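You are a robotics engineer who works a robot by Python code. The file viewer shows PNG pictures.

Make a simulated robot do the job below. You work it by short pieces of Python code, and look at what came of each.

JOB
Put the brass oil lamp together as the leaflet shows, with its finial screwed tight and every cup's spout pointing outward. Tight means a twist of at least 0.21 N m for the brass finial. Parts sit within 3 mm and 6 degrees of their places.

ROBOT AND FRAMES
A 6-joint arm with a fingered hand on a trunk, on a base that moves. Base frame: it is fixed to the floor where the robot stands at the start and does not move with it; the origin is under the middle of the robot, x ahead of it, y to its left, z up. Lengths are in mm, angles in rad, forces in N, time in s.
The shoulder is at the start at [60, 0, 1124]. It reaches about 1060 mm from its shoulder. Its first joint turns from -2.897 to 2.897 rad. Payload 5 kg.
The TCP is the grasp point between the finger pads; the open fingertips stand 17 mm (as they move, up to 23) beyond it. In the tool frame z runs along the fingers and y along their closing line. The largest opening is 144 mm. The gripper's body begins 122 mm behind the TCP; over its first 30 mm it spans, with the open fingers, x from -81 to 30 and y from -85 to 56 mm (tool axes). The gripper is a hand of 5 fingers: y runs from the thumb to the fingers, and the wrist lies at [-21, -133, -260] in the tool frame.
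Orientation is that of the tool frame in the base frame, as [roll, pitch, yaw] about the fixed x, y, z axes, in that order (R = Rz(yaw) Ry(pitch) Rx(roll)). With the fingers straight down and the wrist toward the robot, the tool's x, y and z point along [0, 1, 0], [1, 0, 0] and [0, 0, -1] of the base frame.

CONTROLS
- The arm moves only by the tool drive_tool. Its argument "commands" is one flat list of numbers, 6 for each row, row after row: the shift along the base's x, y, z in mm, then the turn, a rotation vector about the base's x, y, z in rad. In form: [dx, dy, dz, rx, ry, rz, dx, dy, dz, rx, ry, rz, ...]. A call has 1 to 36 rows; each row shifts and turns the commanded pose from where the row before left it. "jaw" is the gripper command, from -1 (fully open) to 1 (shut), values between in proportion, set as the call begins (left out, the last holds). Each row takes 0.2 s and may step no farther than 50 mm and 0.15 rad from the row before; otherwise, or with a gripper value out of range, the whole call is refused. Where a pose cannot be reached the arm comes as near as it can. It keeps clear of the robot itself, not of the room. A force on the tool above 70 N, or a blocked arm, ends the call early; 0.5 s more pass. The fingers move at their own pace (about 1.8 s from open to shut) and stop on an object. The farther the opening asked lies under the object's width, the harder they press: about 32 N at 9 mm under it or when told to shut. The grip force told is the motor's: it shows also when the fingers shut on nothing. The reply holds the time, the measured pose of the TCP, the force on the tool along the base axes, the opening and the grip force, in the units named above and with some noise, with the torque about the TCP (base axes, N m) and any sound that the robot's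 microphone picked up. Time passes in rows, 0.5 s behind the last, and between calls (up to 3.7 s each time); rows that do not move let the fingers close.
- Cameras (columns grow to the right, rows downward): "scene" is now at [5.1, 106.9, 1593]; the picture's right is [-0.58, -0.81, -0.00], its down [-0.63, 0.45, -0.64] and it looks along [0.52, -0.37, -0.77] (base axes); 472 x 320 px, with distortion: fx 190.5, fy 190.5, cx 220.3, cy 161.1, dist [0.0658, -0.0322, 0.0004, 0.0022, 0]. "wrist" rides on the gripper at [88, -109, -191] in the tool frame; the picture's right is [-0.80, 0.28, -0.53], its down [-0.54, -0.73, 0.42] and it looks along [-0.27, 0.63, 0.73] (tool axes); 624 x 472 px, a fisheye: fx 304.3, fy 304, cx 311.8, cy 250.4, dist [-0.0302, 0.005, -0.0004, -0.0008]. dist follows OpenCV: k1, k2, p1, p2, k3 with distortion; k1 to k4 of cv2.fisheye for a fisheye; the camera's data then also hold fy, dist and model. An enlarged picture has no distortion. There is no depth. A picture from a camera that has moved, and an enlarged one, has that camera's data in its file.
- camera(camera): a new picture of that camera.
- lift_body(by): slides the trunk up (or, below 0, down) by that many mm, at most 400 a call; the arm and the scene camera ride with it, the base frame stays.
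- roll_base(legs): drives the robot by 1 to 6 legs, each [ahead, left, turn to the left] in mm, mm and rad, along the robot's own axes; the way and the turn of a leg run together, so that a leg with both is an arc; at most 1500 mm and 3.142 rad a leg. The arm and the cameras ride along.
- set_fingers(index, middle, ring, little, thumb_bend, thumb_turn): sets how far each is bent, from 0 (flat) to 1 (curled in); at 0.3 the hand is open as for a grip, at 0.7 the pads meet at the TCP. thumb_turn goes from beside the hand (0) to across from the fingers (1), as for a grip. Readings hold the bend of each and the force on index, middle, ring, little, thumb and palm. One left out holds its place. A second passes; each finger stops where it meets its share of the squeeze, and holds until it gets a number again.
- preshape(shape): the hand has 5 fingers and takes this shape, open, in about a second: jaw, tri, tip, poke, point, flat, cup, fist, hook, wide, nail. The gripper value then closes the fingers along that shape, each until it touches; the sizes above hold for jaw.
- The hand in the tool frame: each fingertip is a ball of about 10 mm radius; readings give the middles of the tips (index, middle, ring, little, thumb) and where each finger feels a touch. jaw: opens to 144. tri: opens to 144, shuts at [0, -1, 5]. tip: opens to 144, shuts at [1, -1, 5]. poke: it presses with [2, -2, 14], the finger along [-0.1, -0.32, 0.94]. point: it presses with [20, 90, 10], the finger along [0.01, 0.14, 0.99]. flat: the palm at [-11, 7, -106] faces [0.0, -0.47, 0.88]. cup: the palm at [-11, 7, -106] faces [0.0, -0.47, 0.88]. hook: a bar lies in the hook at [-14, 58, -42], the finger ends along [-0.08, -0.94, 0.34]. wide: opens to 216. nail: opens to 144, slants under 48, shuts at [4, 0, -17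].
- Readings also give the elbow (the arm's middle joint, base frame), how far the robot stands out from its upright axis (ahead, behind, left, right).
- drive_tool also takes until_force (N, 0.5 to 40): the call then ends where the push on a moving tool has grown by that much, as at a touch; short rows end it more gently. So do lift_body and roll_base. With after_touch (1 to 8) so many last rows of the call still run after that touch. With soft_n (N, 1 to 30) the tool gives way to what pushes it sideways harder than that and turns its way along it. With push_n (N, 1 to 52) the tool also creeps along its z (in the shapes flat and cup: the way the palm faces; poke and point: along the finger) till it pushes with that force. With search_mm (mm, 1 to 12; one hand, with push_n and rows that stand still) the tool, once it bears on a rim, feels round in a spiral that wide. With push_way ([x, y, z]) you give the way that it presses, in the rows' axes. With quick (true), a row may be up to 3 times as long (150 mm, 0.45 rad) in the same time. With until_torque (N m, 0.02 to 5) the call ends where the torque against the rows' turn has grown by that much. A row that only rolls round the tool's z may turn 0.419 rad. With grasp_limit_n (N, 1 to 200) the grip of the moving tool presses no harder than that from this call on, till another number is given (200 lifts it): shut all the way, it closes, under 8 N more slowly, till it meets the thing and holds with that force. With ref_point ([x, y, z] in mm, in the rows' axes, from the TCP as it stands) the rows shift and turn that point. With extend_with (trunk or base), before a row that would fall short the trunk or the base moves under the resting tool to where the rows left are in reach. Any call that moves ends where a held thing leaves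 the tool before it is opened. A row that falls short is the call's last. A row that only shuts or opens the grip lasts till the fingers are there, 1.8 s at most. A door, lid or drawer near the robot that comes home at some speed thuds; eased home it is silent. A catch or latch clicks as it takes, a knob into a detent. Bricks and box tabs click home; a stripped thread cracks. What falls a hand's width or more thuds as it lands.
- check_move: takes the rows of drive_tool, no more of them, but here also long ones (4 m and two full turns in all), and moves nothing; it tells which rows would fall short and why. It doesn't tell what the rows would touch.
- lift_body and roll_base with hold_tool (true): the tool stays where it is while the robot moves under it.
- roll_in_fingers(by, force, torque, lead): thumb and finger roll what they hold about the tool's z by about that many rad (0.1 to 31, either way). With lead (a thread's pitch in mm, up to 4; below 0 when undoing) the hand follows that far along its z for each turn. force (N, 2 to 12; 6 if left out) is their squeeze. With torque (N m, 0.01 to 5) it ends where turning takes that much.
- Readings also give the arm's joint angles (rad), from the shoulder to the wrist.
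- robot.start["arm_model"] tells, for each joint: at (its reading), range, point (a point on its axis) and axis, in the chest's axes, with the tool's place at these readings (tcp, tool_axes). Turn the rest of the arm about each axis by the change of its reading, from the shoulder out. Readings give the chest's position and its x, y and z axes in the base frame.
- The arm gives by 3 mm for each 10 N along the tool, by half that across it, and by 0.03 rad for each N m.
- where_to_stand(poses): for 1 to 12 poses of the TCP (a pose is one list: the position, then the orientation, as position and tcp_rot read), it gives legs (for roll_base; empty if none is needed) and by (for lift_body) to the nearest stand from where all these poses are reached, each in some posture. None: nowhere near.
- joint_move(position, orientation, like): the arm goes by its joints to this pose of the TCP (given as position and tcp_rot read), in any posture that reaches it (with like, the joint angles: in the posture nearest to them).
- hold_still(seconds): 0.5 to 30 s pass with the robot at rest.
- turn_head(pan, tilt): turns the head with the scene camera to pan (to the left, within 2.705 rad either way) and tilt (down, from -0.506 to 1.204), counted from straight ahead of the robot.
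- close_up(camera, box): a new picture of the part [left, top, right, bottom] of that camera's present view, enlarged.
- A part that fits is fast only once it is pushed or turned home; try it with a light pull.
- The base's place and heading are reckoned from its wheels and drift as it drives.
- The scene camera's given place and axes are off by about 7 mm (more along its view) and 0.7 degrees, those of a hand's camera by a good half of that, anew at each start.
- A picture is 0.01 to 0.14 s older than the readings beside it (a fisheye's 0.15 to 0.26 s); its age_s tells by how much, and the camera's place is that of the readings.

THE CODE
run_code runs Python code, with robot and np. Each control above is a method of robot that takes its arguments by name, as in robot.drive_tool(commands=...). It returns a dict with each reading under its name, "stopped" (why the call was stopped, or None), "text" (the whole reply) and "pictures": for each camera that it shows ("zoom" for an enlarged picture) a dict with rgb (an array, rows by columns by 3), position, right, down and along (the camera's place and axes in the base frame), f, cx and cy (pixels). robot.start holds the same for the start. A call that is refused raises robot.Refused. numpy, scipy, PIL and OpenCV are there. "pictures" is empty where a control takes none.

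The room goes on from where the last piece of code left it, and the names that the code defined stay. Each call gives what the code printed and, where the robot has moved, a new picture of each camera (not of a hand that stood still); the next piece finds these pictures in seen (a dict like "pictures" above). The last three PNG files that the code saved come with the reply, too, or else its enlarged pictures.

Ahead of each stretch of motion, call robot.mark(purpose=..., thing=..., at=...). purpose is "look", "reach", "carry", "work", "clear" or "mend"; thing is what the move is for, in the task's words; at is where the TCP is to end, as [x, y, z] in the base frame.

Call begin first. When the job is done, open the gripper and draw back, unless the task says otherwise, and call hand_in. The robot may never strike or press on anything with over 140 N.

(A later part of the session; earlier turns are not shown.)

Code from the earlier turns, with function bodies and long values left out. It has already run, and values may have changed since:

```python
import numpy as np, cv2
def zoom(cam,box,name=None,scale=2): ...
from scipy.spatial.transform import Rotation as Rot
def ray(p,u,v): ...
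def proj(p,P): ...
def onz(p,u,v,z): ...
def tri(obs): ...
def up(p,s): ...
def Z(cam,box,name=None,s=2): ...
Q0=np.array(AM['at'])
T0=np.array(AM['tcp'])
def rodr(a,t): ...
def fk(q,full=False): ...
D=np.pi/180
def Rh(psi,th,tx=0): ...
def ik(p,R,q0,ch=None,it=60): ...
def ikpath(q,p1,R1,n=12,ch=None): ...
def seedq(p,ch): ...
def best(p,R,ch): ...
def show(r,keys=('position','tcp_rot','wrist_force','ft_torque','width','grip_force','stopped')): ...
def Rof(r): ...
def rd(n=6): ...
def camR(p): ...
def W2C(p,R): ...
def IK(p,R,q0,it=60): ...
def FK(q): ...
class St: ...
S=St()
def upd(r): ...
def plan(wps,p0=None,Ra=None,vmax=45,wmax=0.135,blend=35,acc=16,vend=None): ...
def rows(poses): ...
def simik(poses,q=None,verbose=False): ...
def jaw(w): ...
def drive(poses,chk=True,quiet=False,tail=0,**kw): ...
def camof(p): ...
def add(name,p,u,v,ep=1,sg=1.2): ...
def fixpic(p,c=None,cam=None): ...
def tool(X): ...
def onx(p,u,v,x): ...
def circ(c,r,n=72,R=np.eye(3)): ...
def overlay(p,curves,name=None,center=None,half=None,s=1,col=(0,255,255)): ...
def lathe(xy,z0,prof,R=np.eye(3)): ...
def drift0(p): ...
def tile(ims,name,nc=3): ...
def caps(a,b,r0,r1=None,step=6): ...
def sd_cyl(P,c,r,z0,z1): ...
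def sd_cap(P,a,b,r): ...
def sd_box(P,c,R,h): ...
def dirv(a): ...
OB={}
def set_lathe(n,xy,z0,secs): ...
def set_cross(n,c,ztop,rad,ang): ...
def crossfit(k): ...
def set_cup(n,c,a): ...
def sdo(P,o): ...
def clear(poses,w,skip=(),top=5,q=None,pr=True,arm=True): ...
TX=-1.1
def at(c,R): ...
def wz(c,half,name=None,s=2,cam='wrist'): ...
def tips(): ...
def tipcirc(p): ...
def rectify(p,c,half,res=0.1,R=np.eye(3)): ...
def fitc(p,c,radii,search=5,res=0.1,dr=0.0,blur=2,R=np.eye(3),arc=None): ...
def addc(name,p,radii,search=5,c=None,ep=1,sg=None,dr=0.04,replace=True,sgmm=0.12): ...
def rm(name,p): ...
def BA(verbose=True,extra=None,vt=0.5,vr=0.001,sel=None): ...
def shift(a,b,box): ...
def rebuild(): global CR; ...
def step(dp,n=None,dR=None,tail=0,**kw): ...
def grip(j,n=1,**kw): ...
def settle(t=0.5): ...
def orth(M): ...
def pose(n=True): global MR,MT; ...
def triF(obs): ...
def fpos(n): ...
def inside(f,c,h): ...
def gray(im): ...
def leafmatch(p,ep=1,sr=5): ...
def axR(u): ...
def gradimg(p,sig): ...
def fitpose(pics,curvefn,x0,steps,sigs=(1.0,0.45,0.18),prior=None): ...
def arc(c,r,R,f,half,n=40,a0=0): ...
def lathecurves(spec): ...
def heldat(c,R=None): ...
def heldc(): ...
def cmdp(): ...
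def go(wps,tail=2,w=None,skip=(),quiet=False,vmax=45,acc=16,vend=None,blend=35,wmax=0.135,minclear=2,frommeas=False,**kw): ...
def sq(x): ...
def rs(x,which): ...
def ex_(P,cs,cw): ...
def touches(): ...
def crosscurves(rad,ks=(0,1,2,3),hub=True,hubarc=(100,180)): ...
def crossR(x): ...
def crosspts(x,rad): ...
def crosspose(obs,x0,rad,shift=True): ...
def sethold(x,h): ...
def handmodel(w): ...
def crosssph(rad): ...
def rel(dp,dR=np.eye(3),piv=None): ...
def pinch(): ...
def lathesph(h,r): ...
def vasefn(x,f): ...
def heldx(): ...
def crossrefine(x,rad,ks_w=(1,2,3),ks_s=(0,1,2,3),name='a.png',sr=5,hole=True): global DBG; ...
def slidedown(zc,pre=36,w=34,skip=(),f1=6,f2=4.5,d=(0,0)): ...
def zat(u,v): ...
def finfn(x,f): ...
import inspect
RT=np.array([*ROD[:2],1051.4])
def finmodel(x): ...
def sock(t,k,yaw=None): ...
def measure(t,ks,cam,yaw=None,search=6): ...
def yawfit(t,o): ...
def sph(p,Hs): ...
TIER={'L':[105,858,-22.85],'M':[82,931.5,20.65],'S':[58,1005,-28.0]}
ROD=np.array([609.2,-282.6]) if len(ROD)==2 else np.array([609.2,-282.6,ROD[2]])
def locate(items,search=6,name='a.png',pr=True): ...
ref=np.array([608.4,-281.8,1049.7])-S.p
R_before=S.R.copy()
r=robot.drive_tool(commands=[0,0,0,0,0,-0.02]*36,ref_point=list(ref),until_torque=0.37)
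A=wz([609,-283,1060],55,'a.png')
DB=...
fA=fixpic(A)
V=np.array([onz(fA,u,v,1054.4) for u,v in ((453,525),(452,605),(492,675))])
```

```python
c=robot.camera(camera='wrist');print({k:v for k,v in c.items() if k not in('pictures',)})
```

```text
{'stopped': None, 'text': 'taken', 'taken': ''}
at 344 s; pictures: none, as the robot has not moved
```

```python
TIER['L'][2]=-23.1;TIER['M'][2]=20.05;TIER['S'][2]=-29.15
Rg=Rh(59.3,9,-3.2)
tgt=at([608.3,-281.8,1052.6],Rg)
robot.mark(purpose='work',thing='brass finial',at=list(tgt[0]))
r=robot.drive_tool(commands=[0.]*6,jaw=jaw(36));upd(r);print(r['width'],r['finger forces'],r['wrist_force'],r['ft_torque'])
pose();S.sum=np.zeros(3);S.offs=[S.p.copy()];S.Rc=S.R.copy()
r=go([tgt],tail=2,vmax=20,acc=8,wmax=.13)
print(pinch(),tips())
sh=locate([('L',1),('L',2),('L',3),('M',1),('S',1),('S',2),('S',3)],name=None)
A=wz([609,-283,1060],55,'a.png');B=wz([609,-283,1060],48,'b.png',cam='scene')
```

```text
37.8 [0.1, 0.1, 0.0, 0.0, 0.5, 0.0] [0.7, -0.1, -0.6] [-0.01, 0.03, -0.01]
t 347.8 rows 11 smin 0.14 err [ 1.   -2.48  1.06] [ 0.22 -0.02 -0.05] F [0.12, 0.26, 0.42] T [-0.01, 0.01, 0.03] w 37.0 ff 0.0 0.0 stop: None []
[ 609.3  -284.26 1053.66] [[ 625.38 -257.49 1053.99]
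 [ 595.23 -307.23 1053.31]]
shift [ 1.06  0.12 -2.39] res [0.89, 0.14, 0.66, 0.32, 0.8, 0.5, 0.88] raw [[-0.5, 1.7], [-0.9, 0.6], [0.0, -0.4], [-0.7, 0.7], [-0.4, 1.5], [-0.7, 0.3], [0.4, -0.5]]
at 348 s; pictures: scene, wrist, a.png, b.png
```

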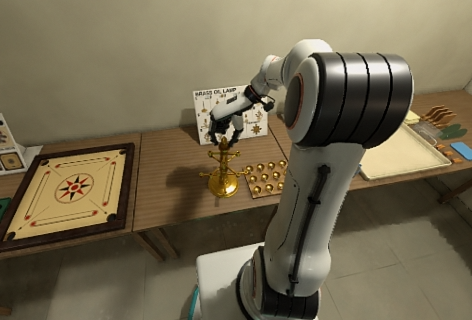

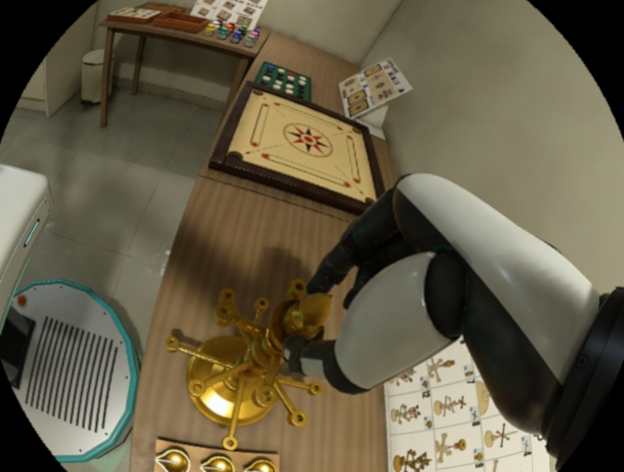

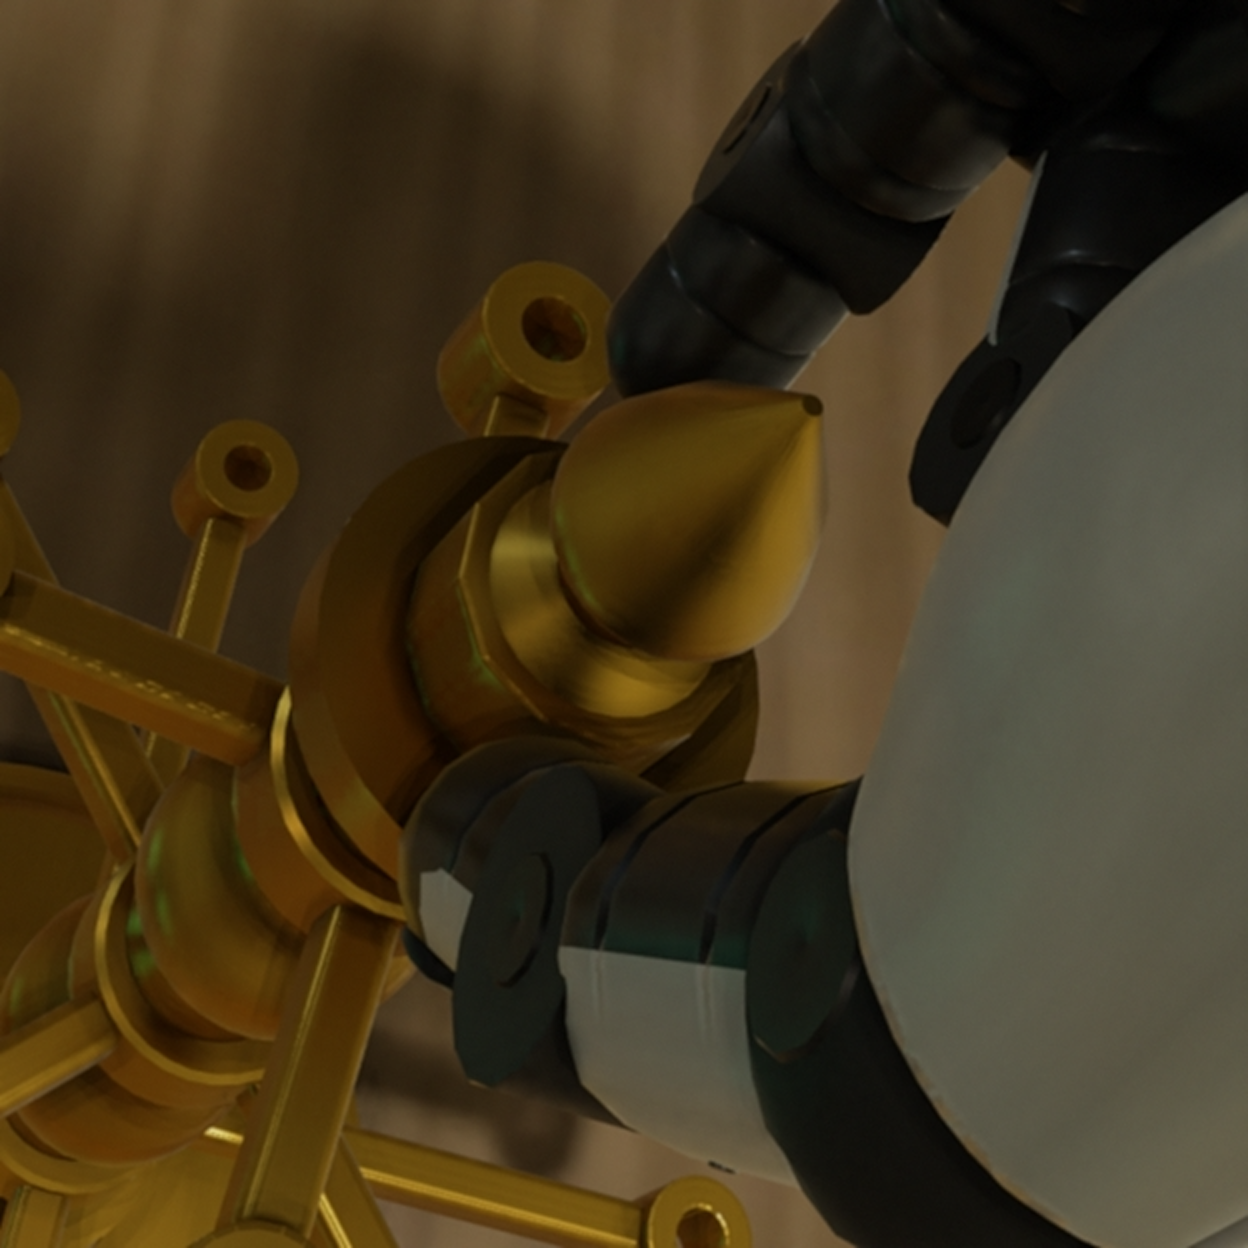

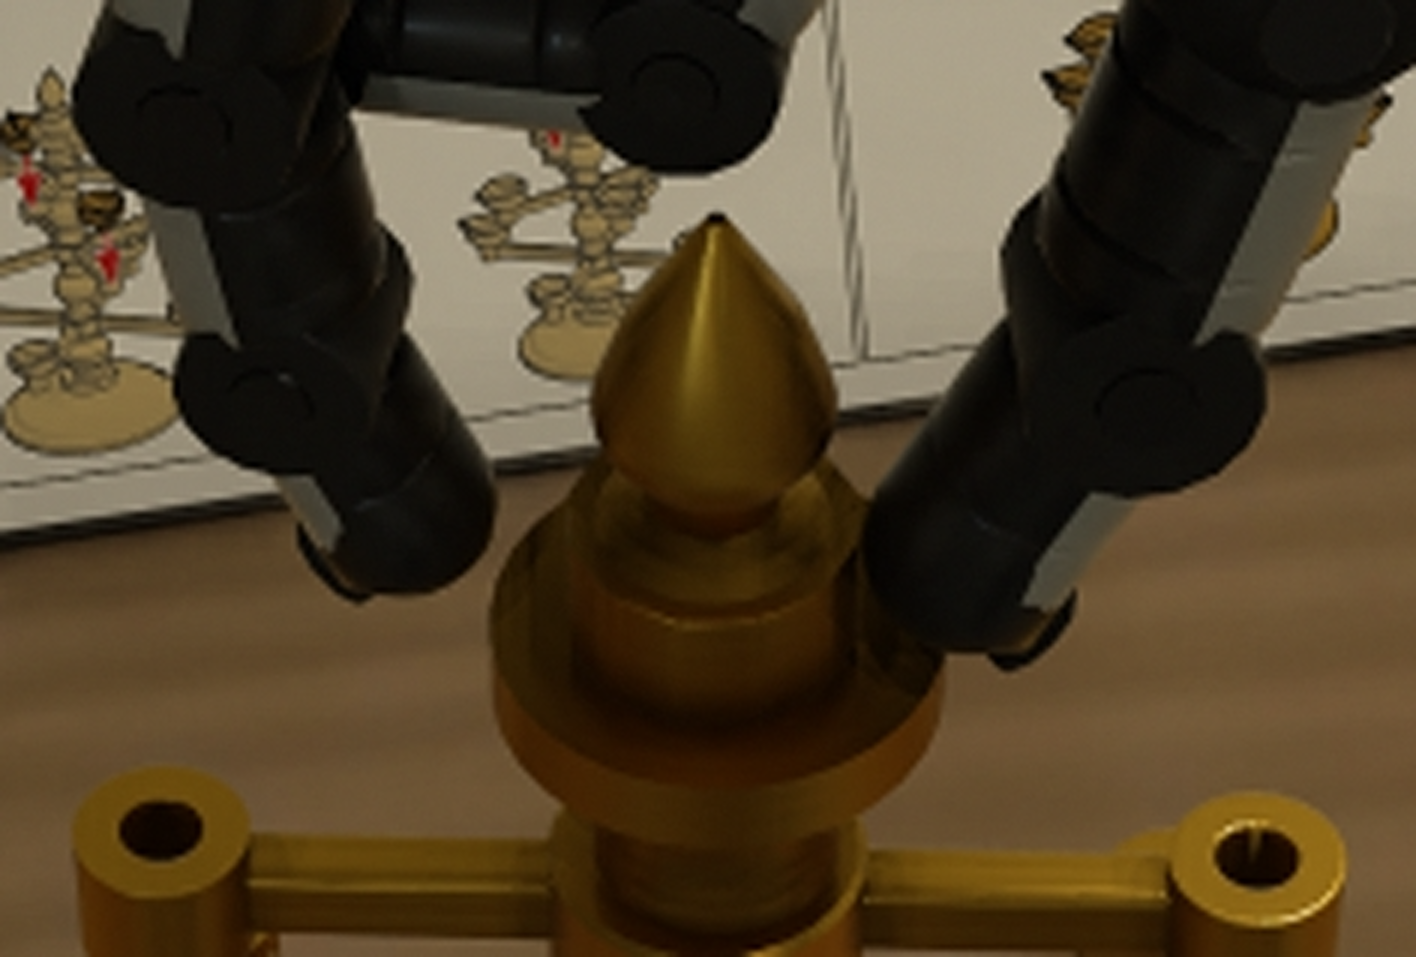

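```python
fA=fixpic(A);print('tip in wrist',onz(fA,812,405,1095.6))
V=np.array([onz(fA,u,v,1054.4) for u,v in ((474,510),(461,578),(487,658),(545,722))])
print(np.degrees(np.arctan2((V-[608.4,-281.8,0])[:,1],(V-[608.4,-281.8,0])[:,0])),np.hypot(*(V-[608.4,-281.8,0])[:,:2].T))
r=robot.drive_tool(commands=[-1.5,1.0,-0.3,0,0,0]);upd(r);S.sum=S.sum+[-1.5,1.0,-.3]
r=grip(1,2,grasp_limit_n=24);print(r.get('touch'),r.get('mean force'),r['ft_torque'])
pose();print(pinch())
A=wz([609,-283,1060],55,'a.png');B=wz([609,-283,1060],48,'b.png',cam='scene')
```

```text
tip in wrist [ 609.36 -281.95 1095.6 ]
[ 142.19  171.18 -156.65 -125.41] [14.23 14.08 14.06 14.65]
{'position': [608.5, -283.2, 1056.9], 'tcp_rot': [3.087, -0.159, 2.602], 'wrist_force': [-0.3, -2.6, 0.4], 'ft_torque': [-0.02, 0.03, -0.03], 'width': 21.1, 'grip_force': 24.1, 'stopped': None}
  tips [1.9, 18.1, 5.0] [-0.3, -23.8, 4.5] ff [21.8, 0.1, 0.0, 0.0, 23.4, 0.0]
[[1.8, 12.0, 5.5], None, None, None, [-0.1, -16.1, 4.6]] [0.03, -0.38, 0.18] [-0.02, 0.03, -0.03]
[ 607.56 -283.55 1051.58]
at 350 s; pictures: scene, wrist, a.png, b.png
```

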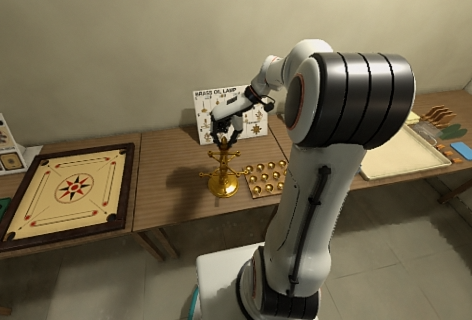

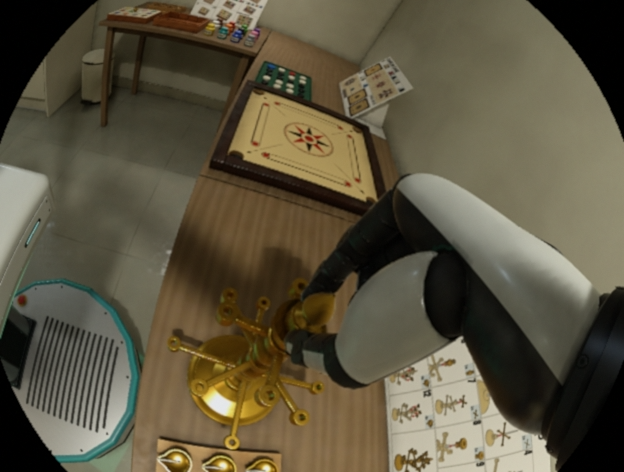

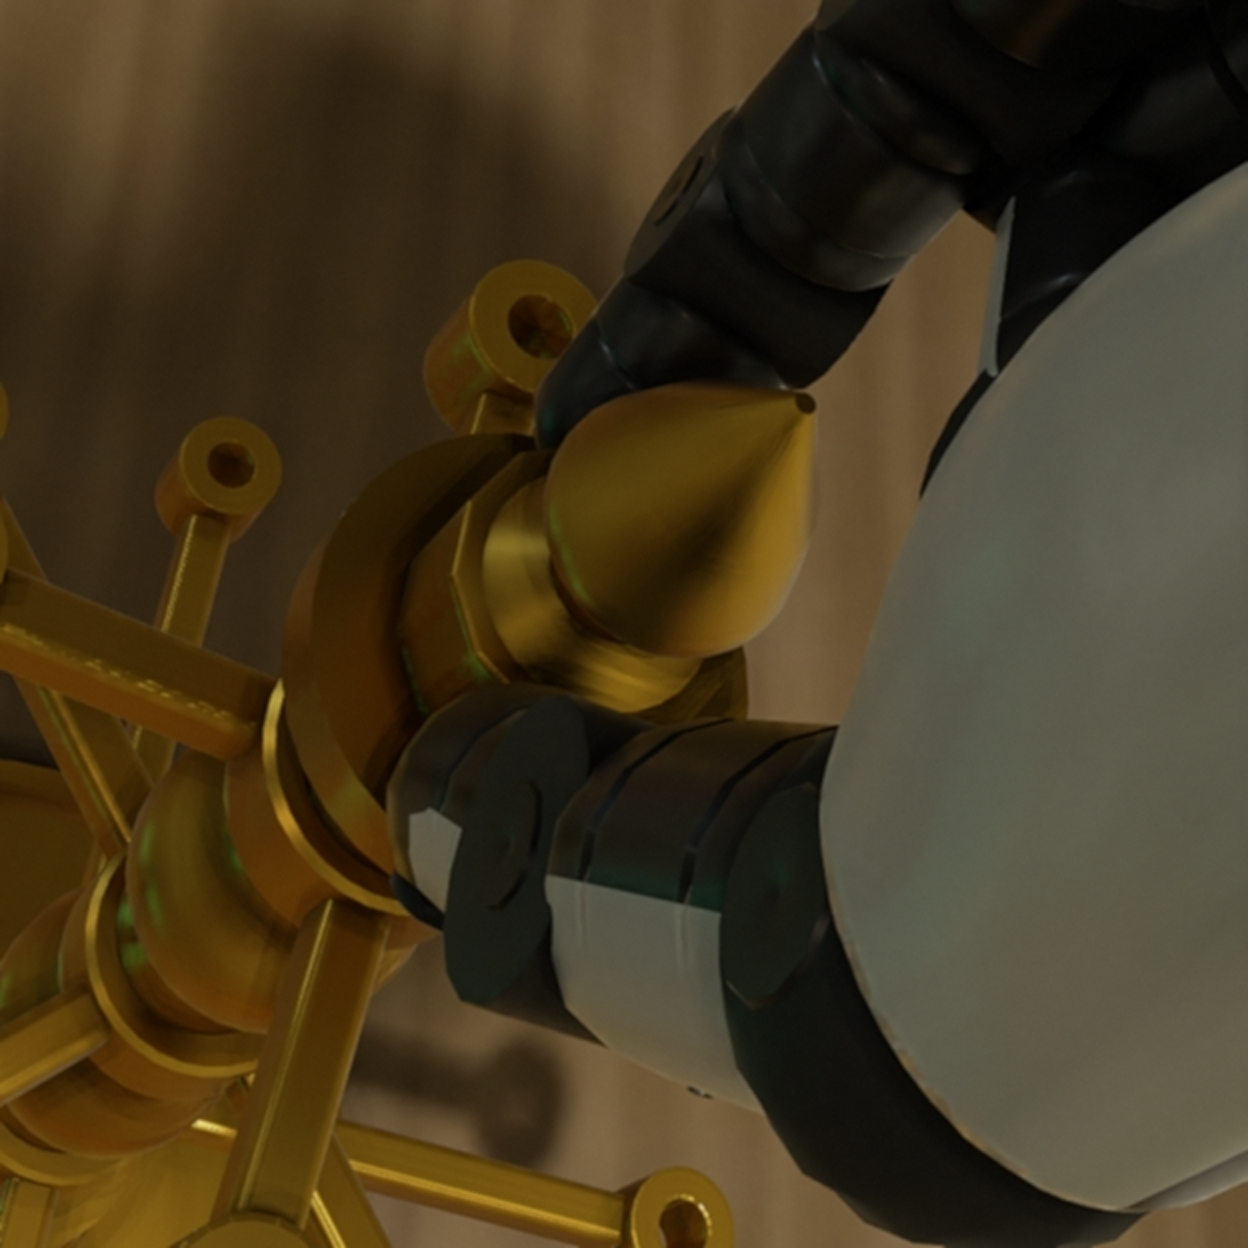

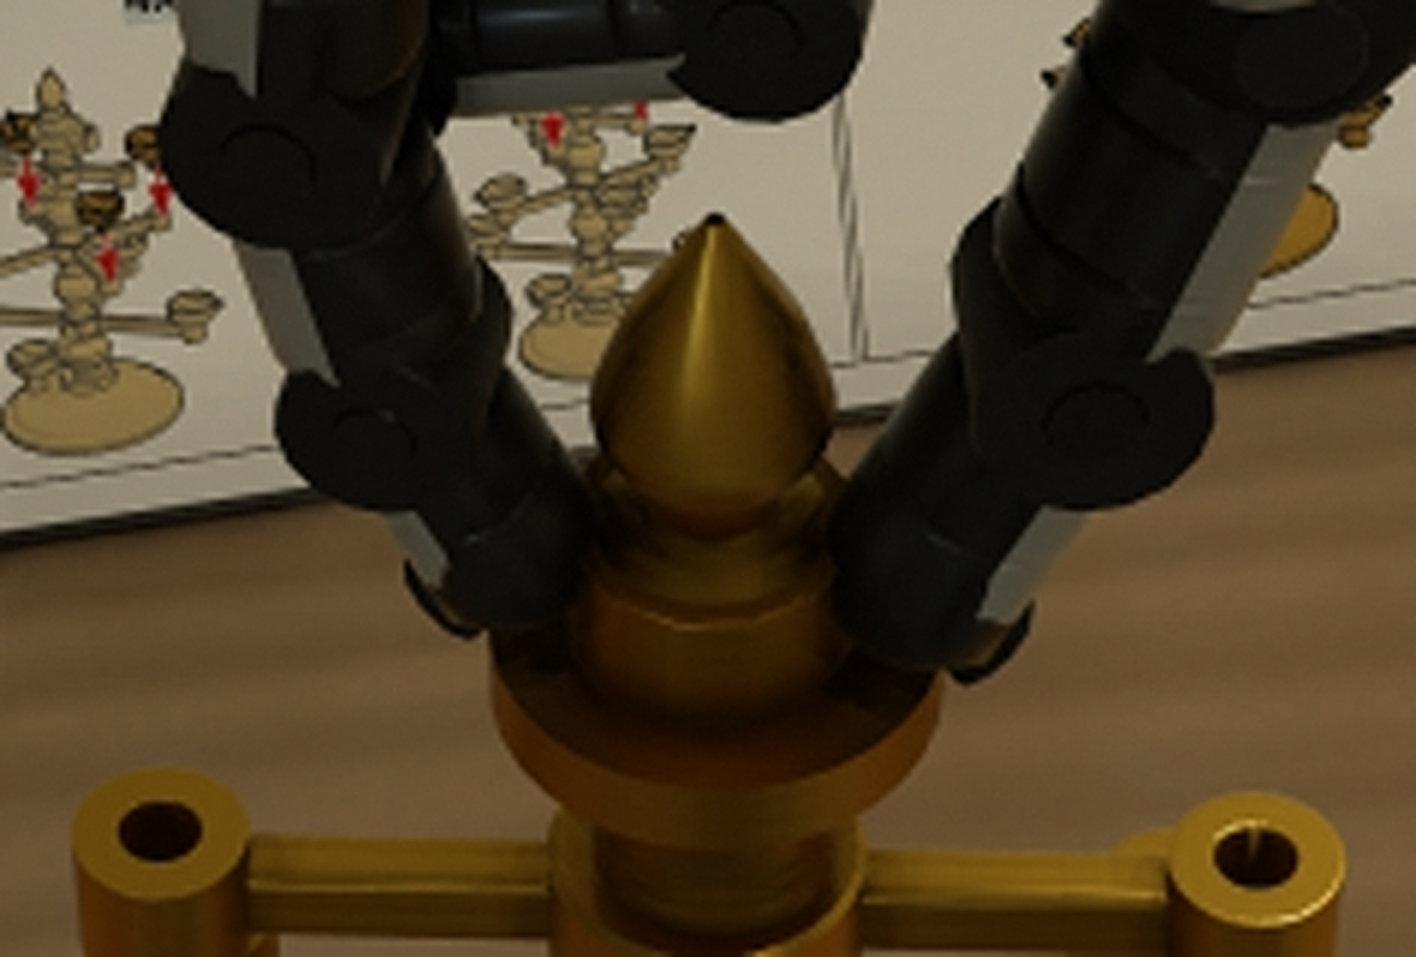

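```python
robot.mark(purpose='work',thing='brass finial',at=list(S.p))
ref=S.R@np.array([0.8,-2.4,4.9])
R_before=S.R.copy()
r=robot.drive_tool(commands=[0,0,0,0,0,-0.022]*36,ref_point=list(ref),until_torque=0.31);upd(r);pose()
S.sum=np.zeros(3);S.offs=[S.p.copy()];S.Rc=S.R.copy()
print(r['text']);print('turned',Rot.from_matrix(S.R@R_before.T).as_rotvec()/D)
A=wz([609,-283,1060],55,'a.png');B=wz([609,-283,1060],48,'b.png',cam='scene')
```

```text
time_s: 356.7
position: [608.1, -284.2, 1055.7]
tcp_rot: [3.09, -0.157, 2.128]
wrist_force: [0.9, -2.0, 0.1]
ft_torque: [-0.02, -0.01, 0.31]
width: 20.9
grip_force: 23.7
shape: tip
bend: [0.64, 1.0, 1.0, 1.0, 0.63, 1.0]
finger forces: [23.1, 0.0, 0.1, 0.0, 23.5, 0.0]
fingertips: [[1.1, 19.3, 6.3], [-11.8, -3.0, -82.5], [-35.3, -6.0, -93.2], [-52.0, -8.1, -99.8], [3.1, -23.9, 4.7]]
touch: [[-0.1, 12.0, 5.1], -, -, -, [3.2, -16.2, 5.0]]
joint angles: [0.295, 0.065, 0.0, 2.03, 0.513, 1.185, -1.829]
elbow: [197.1, -217.4, 1477.4]
joints allow a turn about the tool's z of: [0.698, -1.047]
trunk travel left (down, up): [-533.0, 57.0]
robot x, y, heading: [84.1, -165.4, -0.252]
stands out: [631.0, 319.0, 319.0, 319.0]
chest position: [87.2, -168.4, 1122.9]
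chest axes: [[0.9675, -0.2529, -0.0009], [0.2529, 0.9675, -0.0001], [0.0009, -0.0001, 1.0]]
head pan, tilt: [-0.201, 0.881]
stopped in row 24: the torque grew by the amount asked; the commanded pose is now the measured one
turned [ -0.29   0.25 -26.91]
at 357 s; pictures: scene, wrist, a.png, b.png
```

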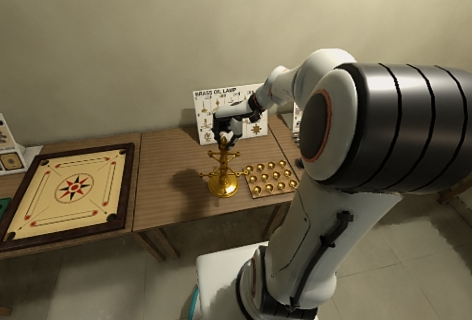

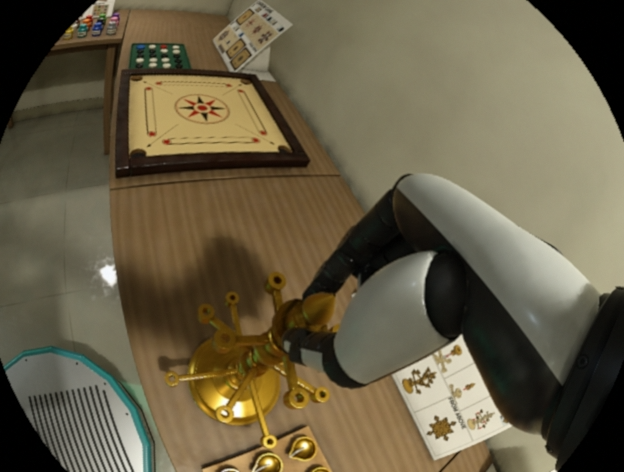

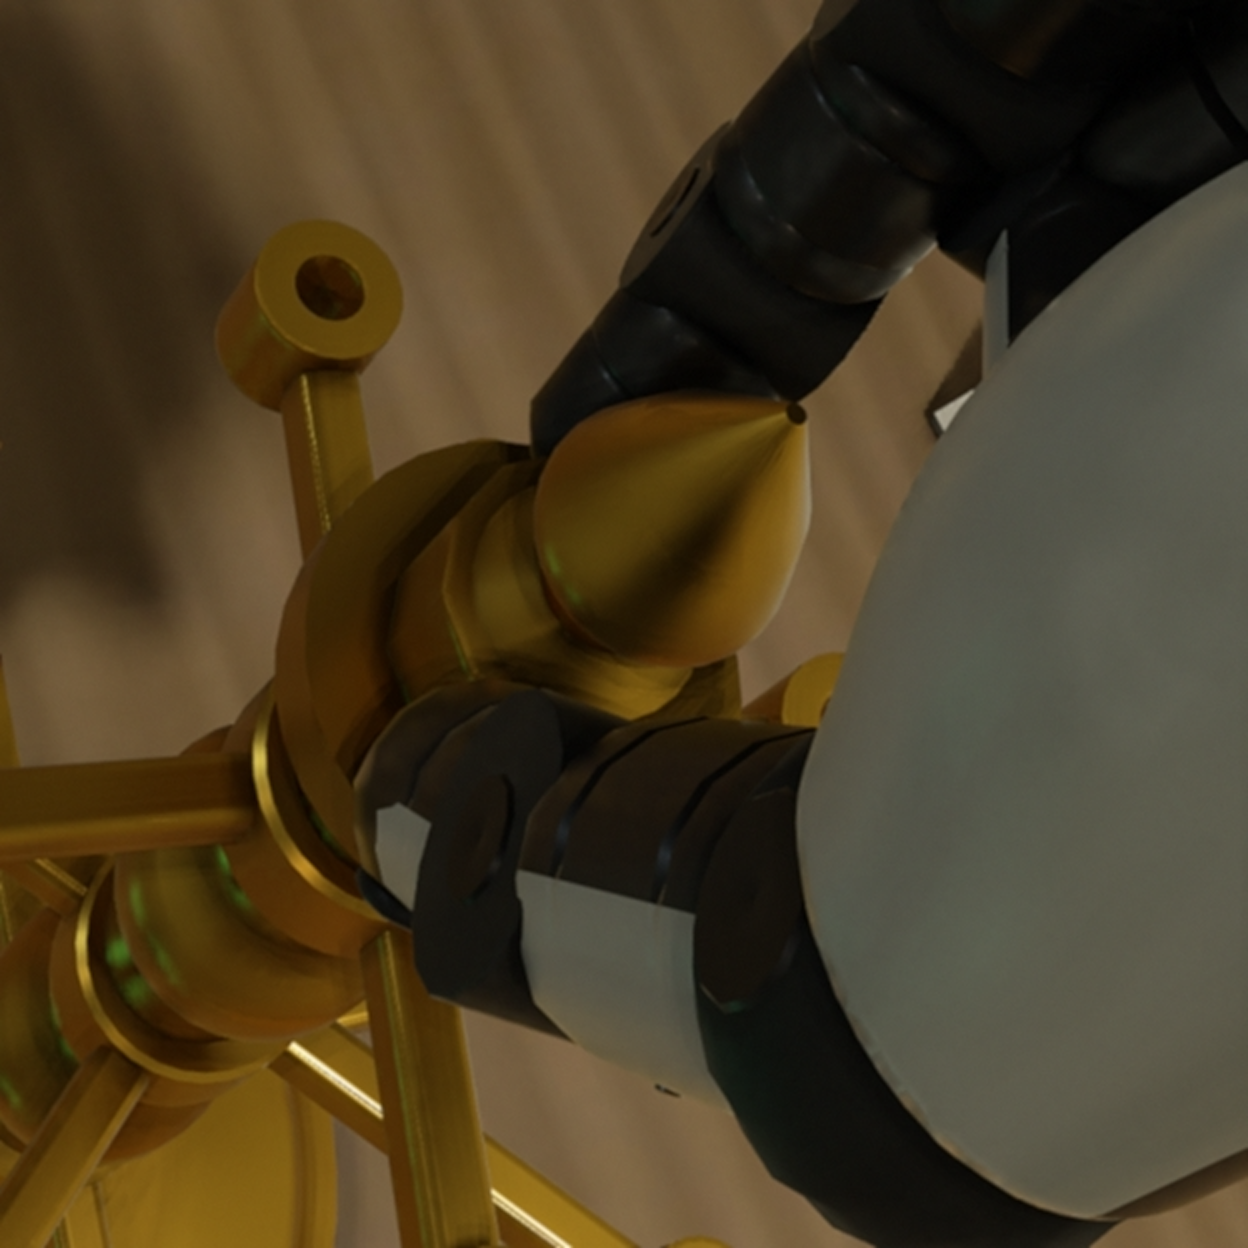

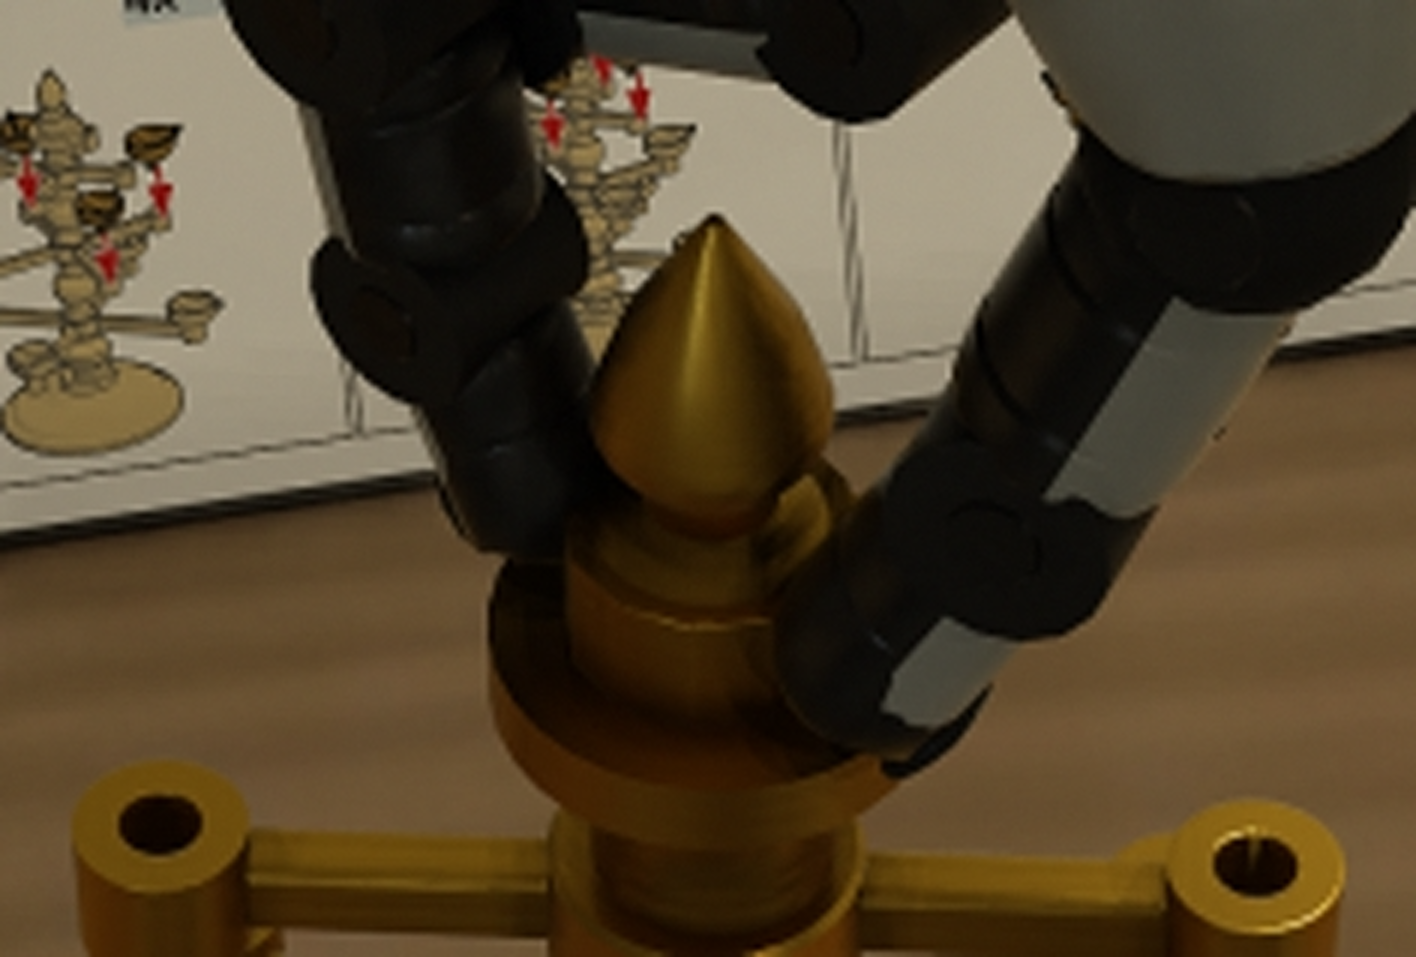

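```python
robot.mark(purpose='clear',thing='brass finial',at=list(S.p))
r=robot.drive_tool(commands=[0.]*6,jaw=jaw(38));upd(r);print(r['width'],r['finger forces'],r['wrist_force'],r['ft_torque'])
pose();S.sum=np.zeros(3);S.offs=[S.p.copy()];S.Rc=S.R.copy()
def remeasure():
    for t in 'LMS':
        o,d=measure(t,(1,2,3) if t!='M' else (1,2),'scene');y=yawfit(t,o);print(t,y);TIER[t][2]=float(y[0])-0.05
        set_cross('s_'+t,ROD,TIER[t][1],TIER[t][0],TIER[t][2])
remeasure()
s0=sock('S',0);Rg=Rh(60,10,TX)
wps=[at([*(ROD[:2]+26*dirv(-40)[:2]),1058],Rh(45,10,-2)),at([*s0[:2],1040],Rg),at([*s0[:2],999],Rg)]
ps=plan(wps,vmax=30,acc=10,blend=20);simik(ps,None,True);clear(ps,38,top=6)
B=wz([609,-283,1060],48,'b.png',cam='scene')
```

```text
36.5 [0.0, 0.1, 0.1, 0.0, 0.0, 0.0] [-0.3, -0.3, -0.2] [-0.03, 0.02, 0.02]
L (np.float64(-23.07), array([ 608.8, -282.6]), np.float64(0.19))
M (np.float64(20.0), array([ 609.1, -283.2]), np.float64(0.09))
S (np.float64(-28.81), array([ 609.4, -283.1]), np.float64(0.21))
rows 8 err 0.000 smin 0.145 q5 range 0.43 0.55 maxdq 0.42 qend [ 0.14  0.05  0.    2.17  0.64  0.48 -1.25]
clear [(2.4, 's_fin', 'curled', 0), (3.9, 's_cap', 'ttip', 0), (7.8, 's_S', 'ttip', 8), (11.0, 'rod', 'ttip', 2), (42.0, 's_v2', 'ttip', 8), (59.9, 's_M', 'ttip', 8)]
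at 358 s; pictures: scene, wrist, b.png
```

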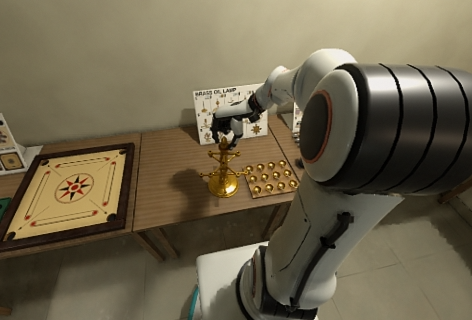

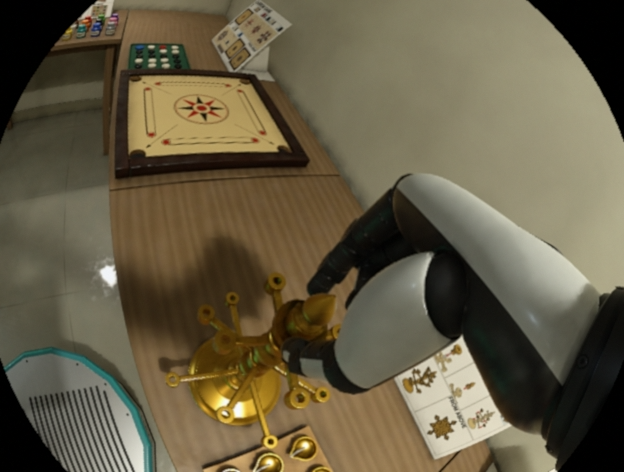

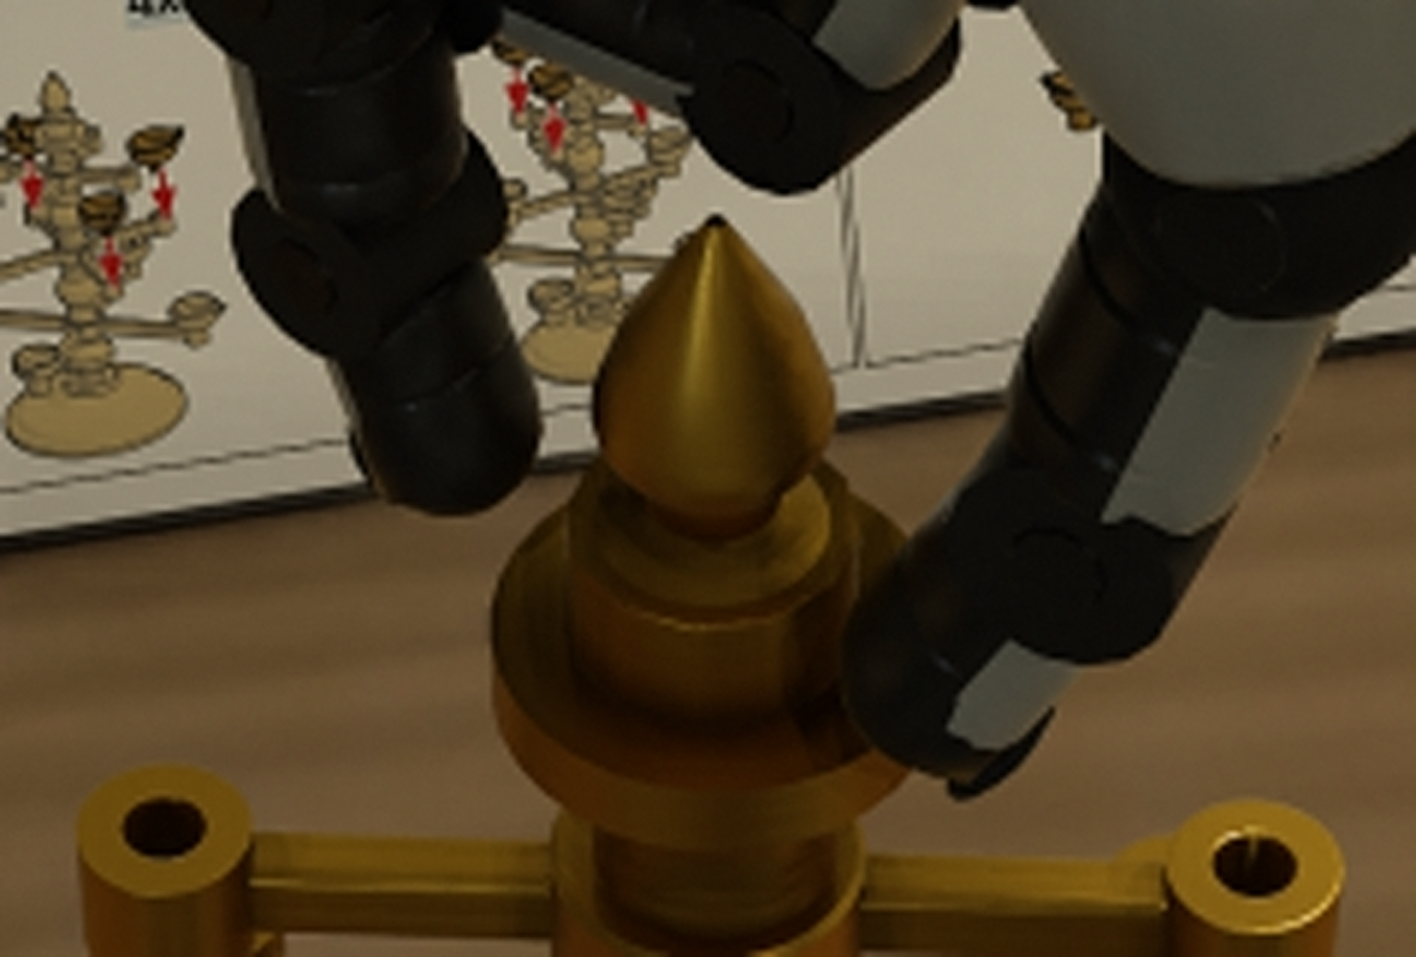

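```python
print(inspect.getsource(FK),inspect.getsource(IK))
import types
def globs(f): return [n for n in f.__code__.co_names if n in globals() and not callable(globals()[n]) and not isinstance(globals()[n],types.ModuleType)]
allg={}
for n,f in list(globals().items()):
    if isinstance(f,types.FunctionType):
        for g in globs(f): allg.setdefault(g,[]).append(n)
print(allg)
print(robot.start['arm_model'])
```

```text
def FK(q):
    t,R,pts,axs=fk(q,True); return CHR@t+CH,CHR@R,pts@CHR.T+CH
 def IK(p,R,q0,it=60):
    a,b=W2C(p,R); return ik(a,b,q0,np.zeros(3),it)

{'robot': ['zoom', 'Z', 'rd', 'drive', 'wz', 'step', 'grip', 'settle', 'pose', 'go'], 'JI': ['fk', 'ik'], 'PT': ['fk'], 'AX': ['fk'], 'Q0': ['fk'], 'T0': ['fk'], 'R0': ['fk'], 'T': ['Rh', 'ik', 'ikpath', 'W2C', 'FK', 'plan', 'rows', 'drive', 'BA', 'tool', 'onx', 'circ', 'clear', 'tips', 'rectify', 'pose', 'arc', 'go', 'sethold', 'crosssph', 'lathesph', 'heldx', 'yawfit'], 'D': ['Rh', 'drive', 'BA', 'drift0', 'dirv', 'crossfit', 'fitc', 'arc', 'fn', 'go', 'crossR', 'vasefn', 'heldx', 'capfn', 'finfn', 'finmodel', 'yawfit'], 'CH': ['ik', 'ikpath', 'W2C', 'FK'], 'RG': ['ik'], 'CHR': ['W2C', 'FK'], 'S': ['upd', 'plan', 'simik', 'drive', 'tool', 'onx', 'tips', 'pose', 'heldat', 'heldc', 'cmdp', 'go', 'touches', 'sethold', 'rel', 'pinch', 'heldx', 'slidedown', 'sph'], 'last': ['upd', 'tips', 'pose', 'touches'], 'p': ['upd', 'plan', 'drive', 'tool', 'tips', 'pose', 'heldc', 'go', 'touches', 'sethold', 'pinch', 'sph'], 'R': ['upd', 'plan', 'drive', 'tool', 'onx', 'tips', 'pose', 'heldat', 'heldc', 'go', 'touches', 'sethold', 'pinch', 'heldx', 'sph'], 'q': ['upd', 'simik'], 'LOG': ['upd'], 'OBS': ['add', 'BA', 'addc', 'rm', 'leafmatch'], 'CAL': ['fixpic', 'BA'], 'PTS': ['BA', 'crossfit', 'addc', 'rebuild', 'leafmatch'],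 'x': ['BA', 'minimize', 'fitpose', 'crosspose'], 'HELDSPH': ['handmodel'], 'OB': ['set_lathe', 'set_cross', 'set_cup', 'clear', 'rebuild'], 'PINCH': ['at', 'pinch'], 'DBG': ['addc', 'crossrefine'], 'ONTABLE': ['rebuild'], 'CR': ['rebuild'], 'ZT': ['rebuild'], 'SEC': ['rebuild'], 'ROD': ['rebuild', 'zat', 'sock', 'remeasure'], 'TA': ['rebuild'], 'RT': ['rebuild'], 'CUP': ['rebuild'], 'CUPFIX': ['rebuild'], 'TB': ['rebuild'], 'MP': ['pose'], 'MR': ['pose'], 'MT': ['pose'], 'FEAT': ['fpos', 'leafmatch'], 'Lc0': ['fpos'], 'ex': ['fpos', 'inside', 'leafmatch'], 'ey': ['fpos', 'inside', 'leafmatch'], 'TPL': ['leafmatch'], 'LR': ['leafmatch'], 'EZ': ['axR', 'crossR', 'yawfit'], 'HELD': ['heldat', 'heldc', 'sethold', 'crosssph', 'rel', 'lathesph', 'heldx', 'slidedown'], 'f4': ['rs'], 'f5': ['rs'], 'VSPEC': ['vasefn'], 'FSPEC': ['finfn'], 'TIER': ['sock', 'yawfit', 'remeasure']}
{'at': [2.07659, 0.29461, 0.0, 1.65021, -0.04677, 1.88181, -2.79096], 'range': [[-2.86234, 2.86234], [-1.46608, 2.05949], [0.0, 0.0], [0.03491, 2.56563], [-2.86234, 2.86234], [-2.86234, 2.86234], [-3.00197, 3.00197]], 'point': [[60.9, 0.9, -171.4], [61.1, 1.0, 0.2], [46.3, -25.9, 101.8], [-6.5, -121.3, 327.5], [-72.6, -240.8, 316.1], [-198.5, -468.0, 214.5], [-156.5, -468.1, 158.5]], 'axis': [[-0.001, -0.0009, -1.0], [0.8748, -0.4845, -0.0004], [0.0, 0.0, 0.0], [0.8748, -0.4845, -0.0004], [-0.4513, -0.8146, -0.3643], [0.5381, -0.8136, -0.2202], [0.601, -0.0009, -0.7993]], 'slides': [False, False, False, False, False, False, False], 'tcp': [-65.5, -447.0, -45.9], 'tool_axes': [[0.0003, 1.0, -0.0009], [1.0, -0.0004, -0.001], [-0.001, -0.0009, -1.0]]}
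at 358 s; pictures: none, as the robot has not moved
```

```python
am=robot.start['arm_model']
R0=np.array(am['tool_axes']).T;U_,_,V_=np.linalg.svd(R0);R0=U_@V_
print(T0,Q0, FK(S.q)[0]-S.p, Rot.from_matrix(FK(S.q)[1]@S.R.T).as_rotvec()/D)
ps=plan(wps,vmax=30,acc=10,blend=20);simik(ps,None,True);clear(ps,38,top=6)
```

```text
[ -65.5 -447.   -45.9] [ 2.08  0.29  0.    1.65 -0.05  1.88 -2.79] [ 3.12 -0.22  0.58] [ 0.03 -0.03 -0.03]
rows 8 err 0.000 smin 0.378 q5 range 1.18 1.6 maxdq 0.12 qend [ 0.25  0.48  0.    1.6   0.24  1.55 -2.23]
clear [(2.4, 's_fin', 'curled', 0), (3.9, 's_cap', 'ttip', 0), (7.8, 's_S', 'ttip', 8), (11.0, 'rod', 'ttip', 2), (42.0, 's_v2', 'ttip', 8), (59.9, 's_M', 'ttip', 8)]
at 358 s; pictures: none, as the robot has not moved
```

```python
RTIP=RT.copy();RT=OB['table'][0][2]
robot.mark(purpose='mend',thing='small cross, turned out of line by the finial',at=list(wps[-1][0]))
r=go(wps,tail=2,w=38,vmax=30,acc=10,blend=20,grasp_limit_n=8)
print(pinch(),s0)
sh=locate([('L',2),('L',3),('M',1),('M',2),('S',1),('S',2),('S',3)],name=None)
A=wz(s0,45,'a.png');B=wz([609,-283,1000],90,'b.png',cam='scene')
```

```text
clear [(2.4, 's_fin', 'curled', 0), (3.9, 's_cap', 'ttip', 0), (7.8, 's_S', 'ttip', 8)]
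t 360.4 rows 10 smin 0.38 err [ 1.53 -1.78  0.43] [ 0.25  0.16 -0.1 ] F [-0.05, -0.1, -0.22] T [0.01, -0.02, 0.01] w 36.5 ff 0.0 0.0 stop: None []
[ 661.51 -312.35  999.43] [ 660.   -310.59 1005.  ]
shift [-1.19 -0.8   0.69] res [1.25, 0.87, 0.94, 1.15, 6.61, 1.71, 1.07] raw [[0.9, 1.8], [0.4, 1.3], [0.9, 1.4], [0.4, 1.4], [3.6, -6.3], [0.6, 2.3], [0.3, 1.4]]
at 360 s; pictures: scene, wrist, a.png, b.png
```

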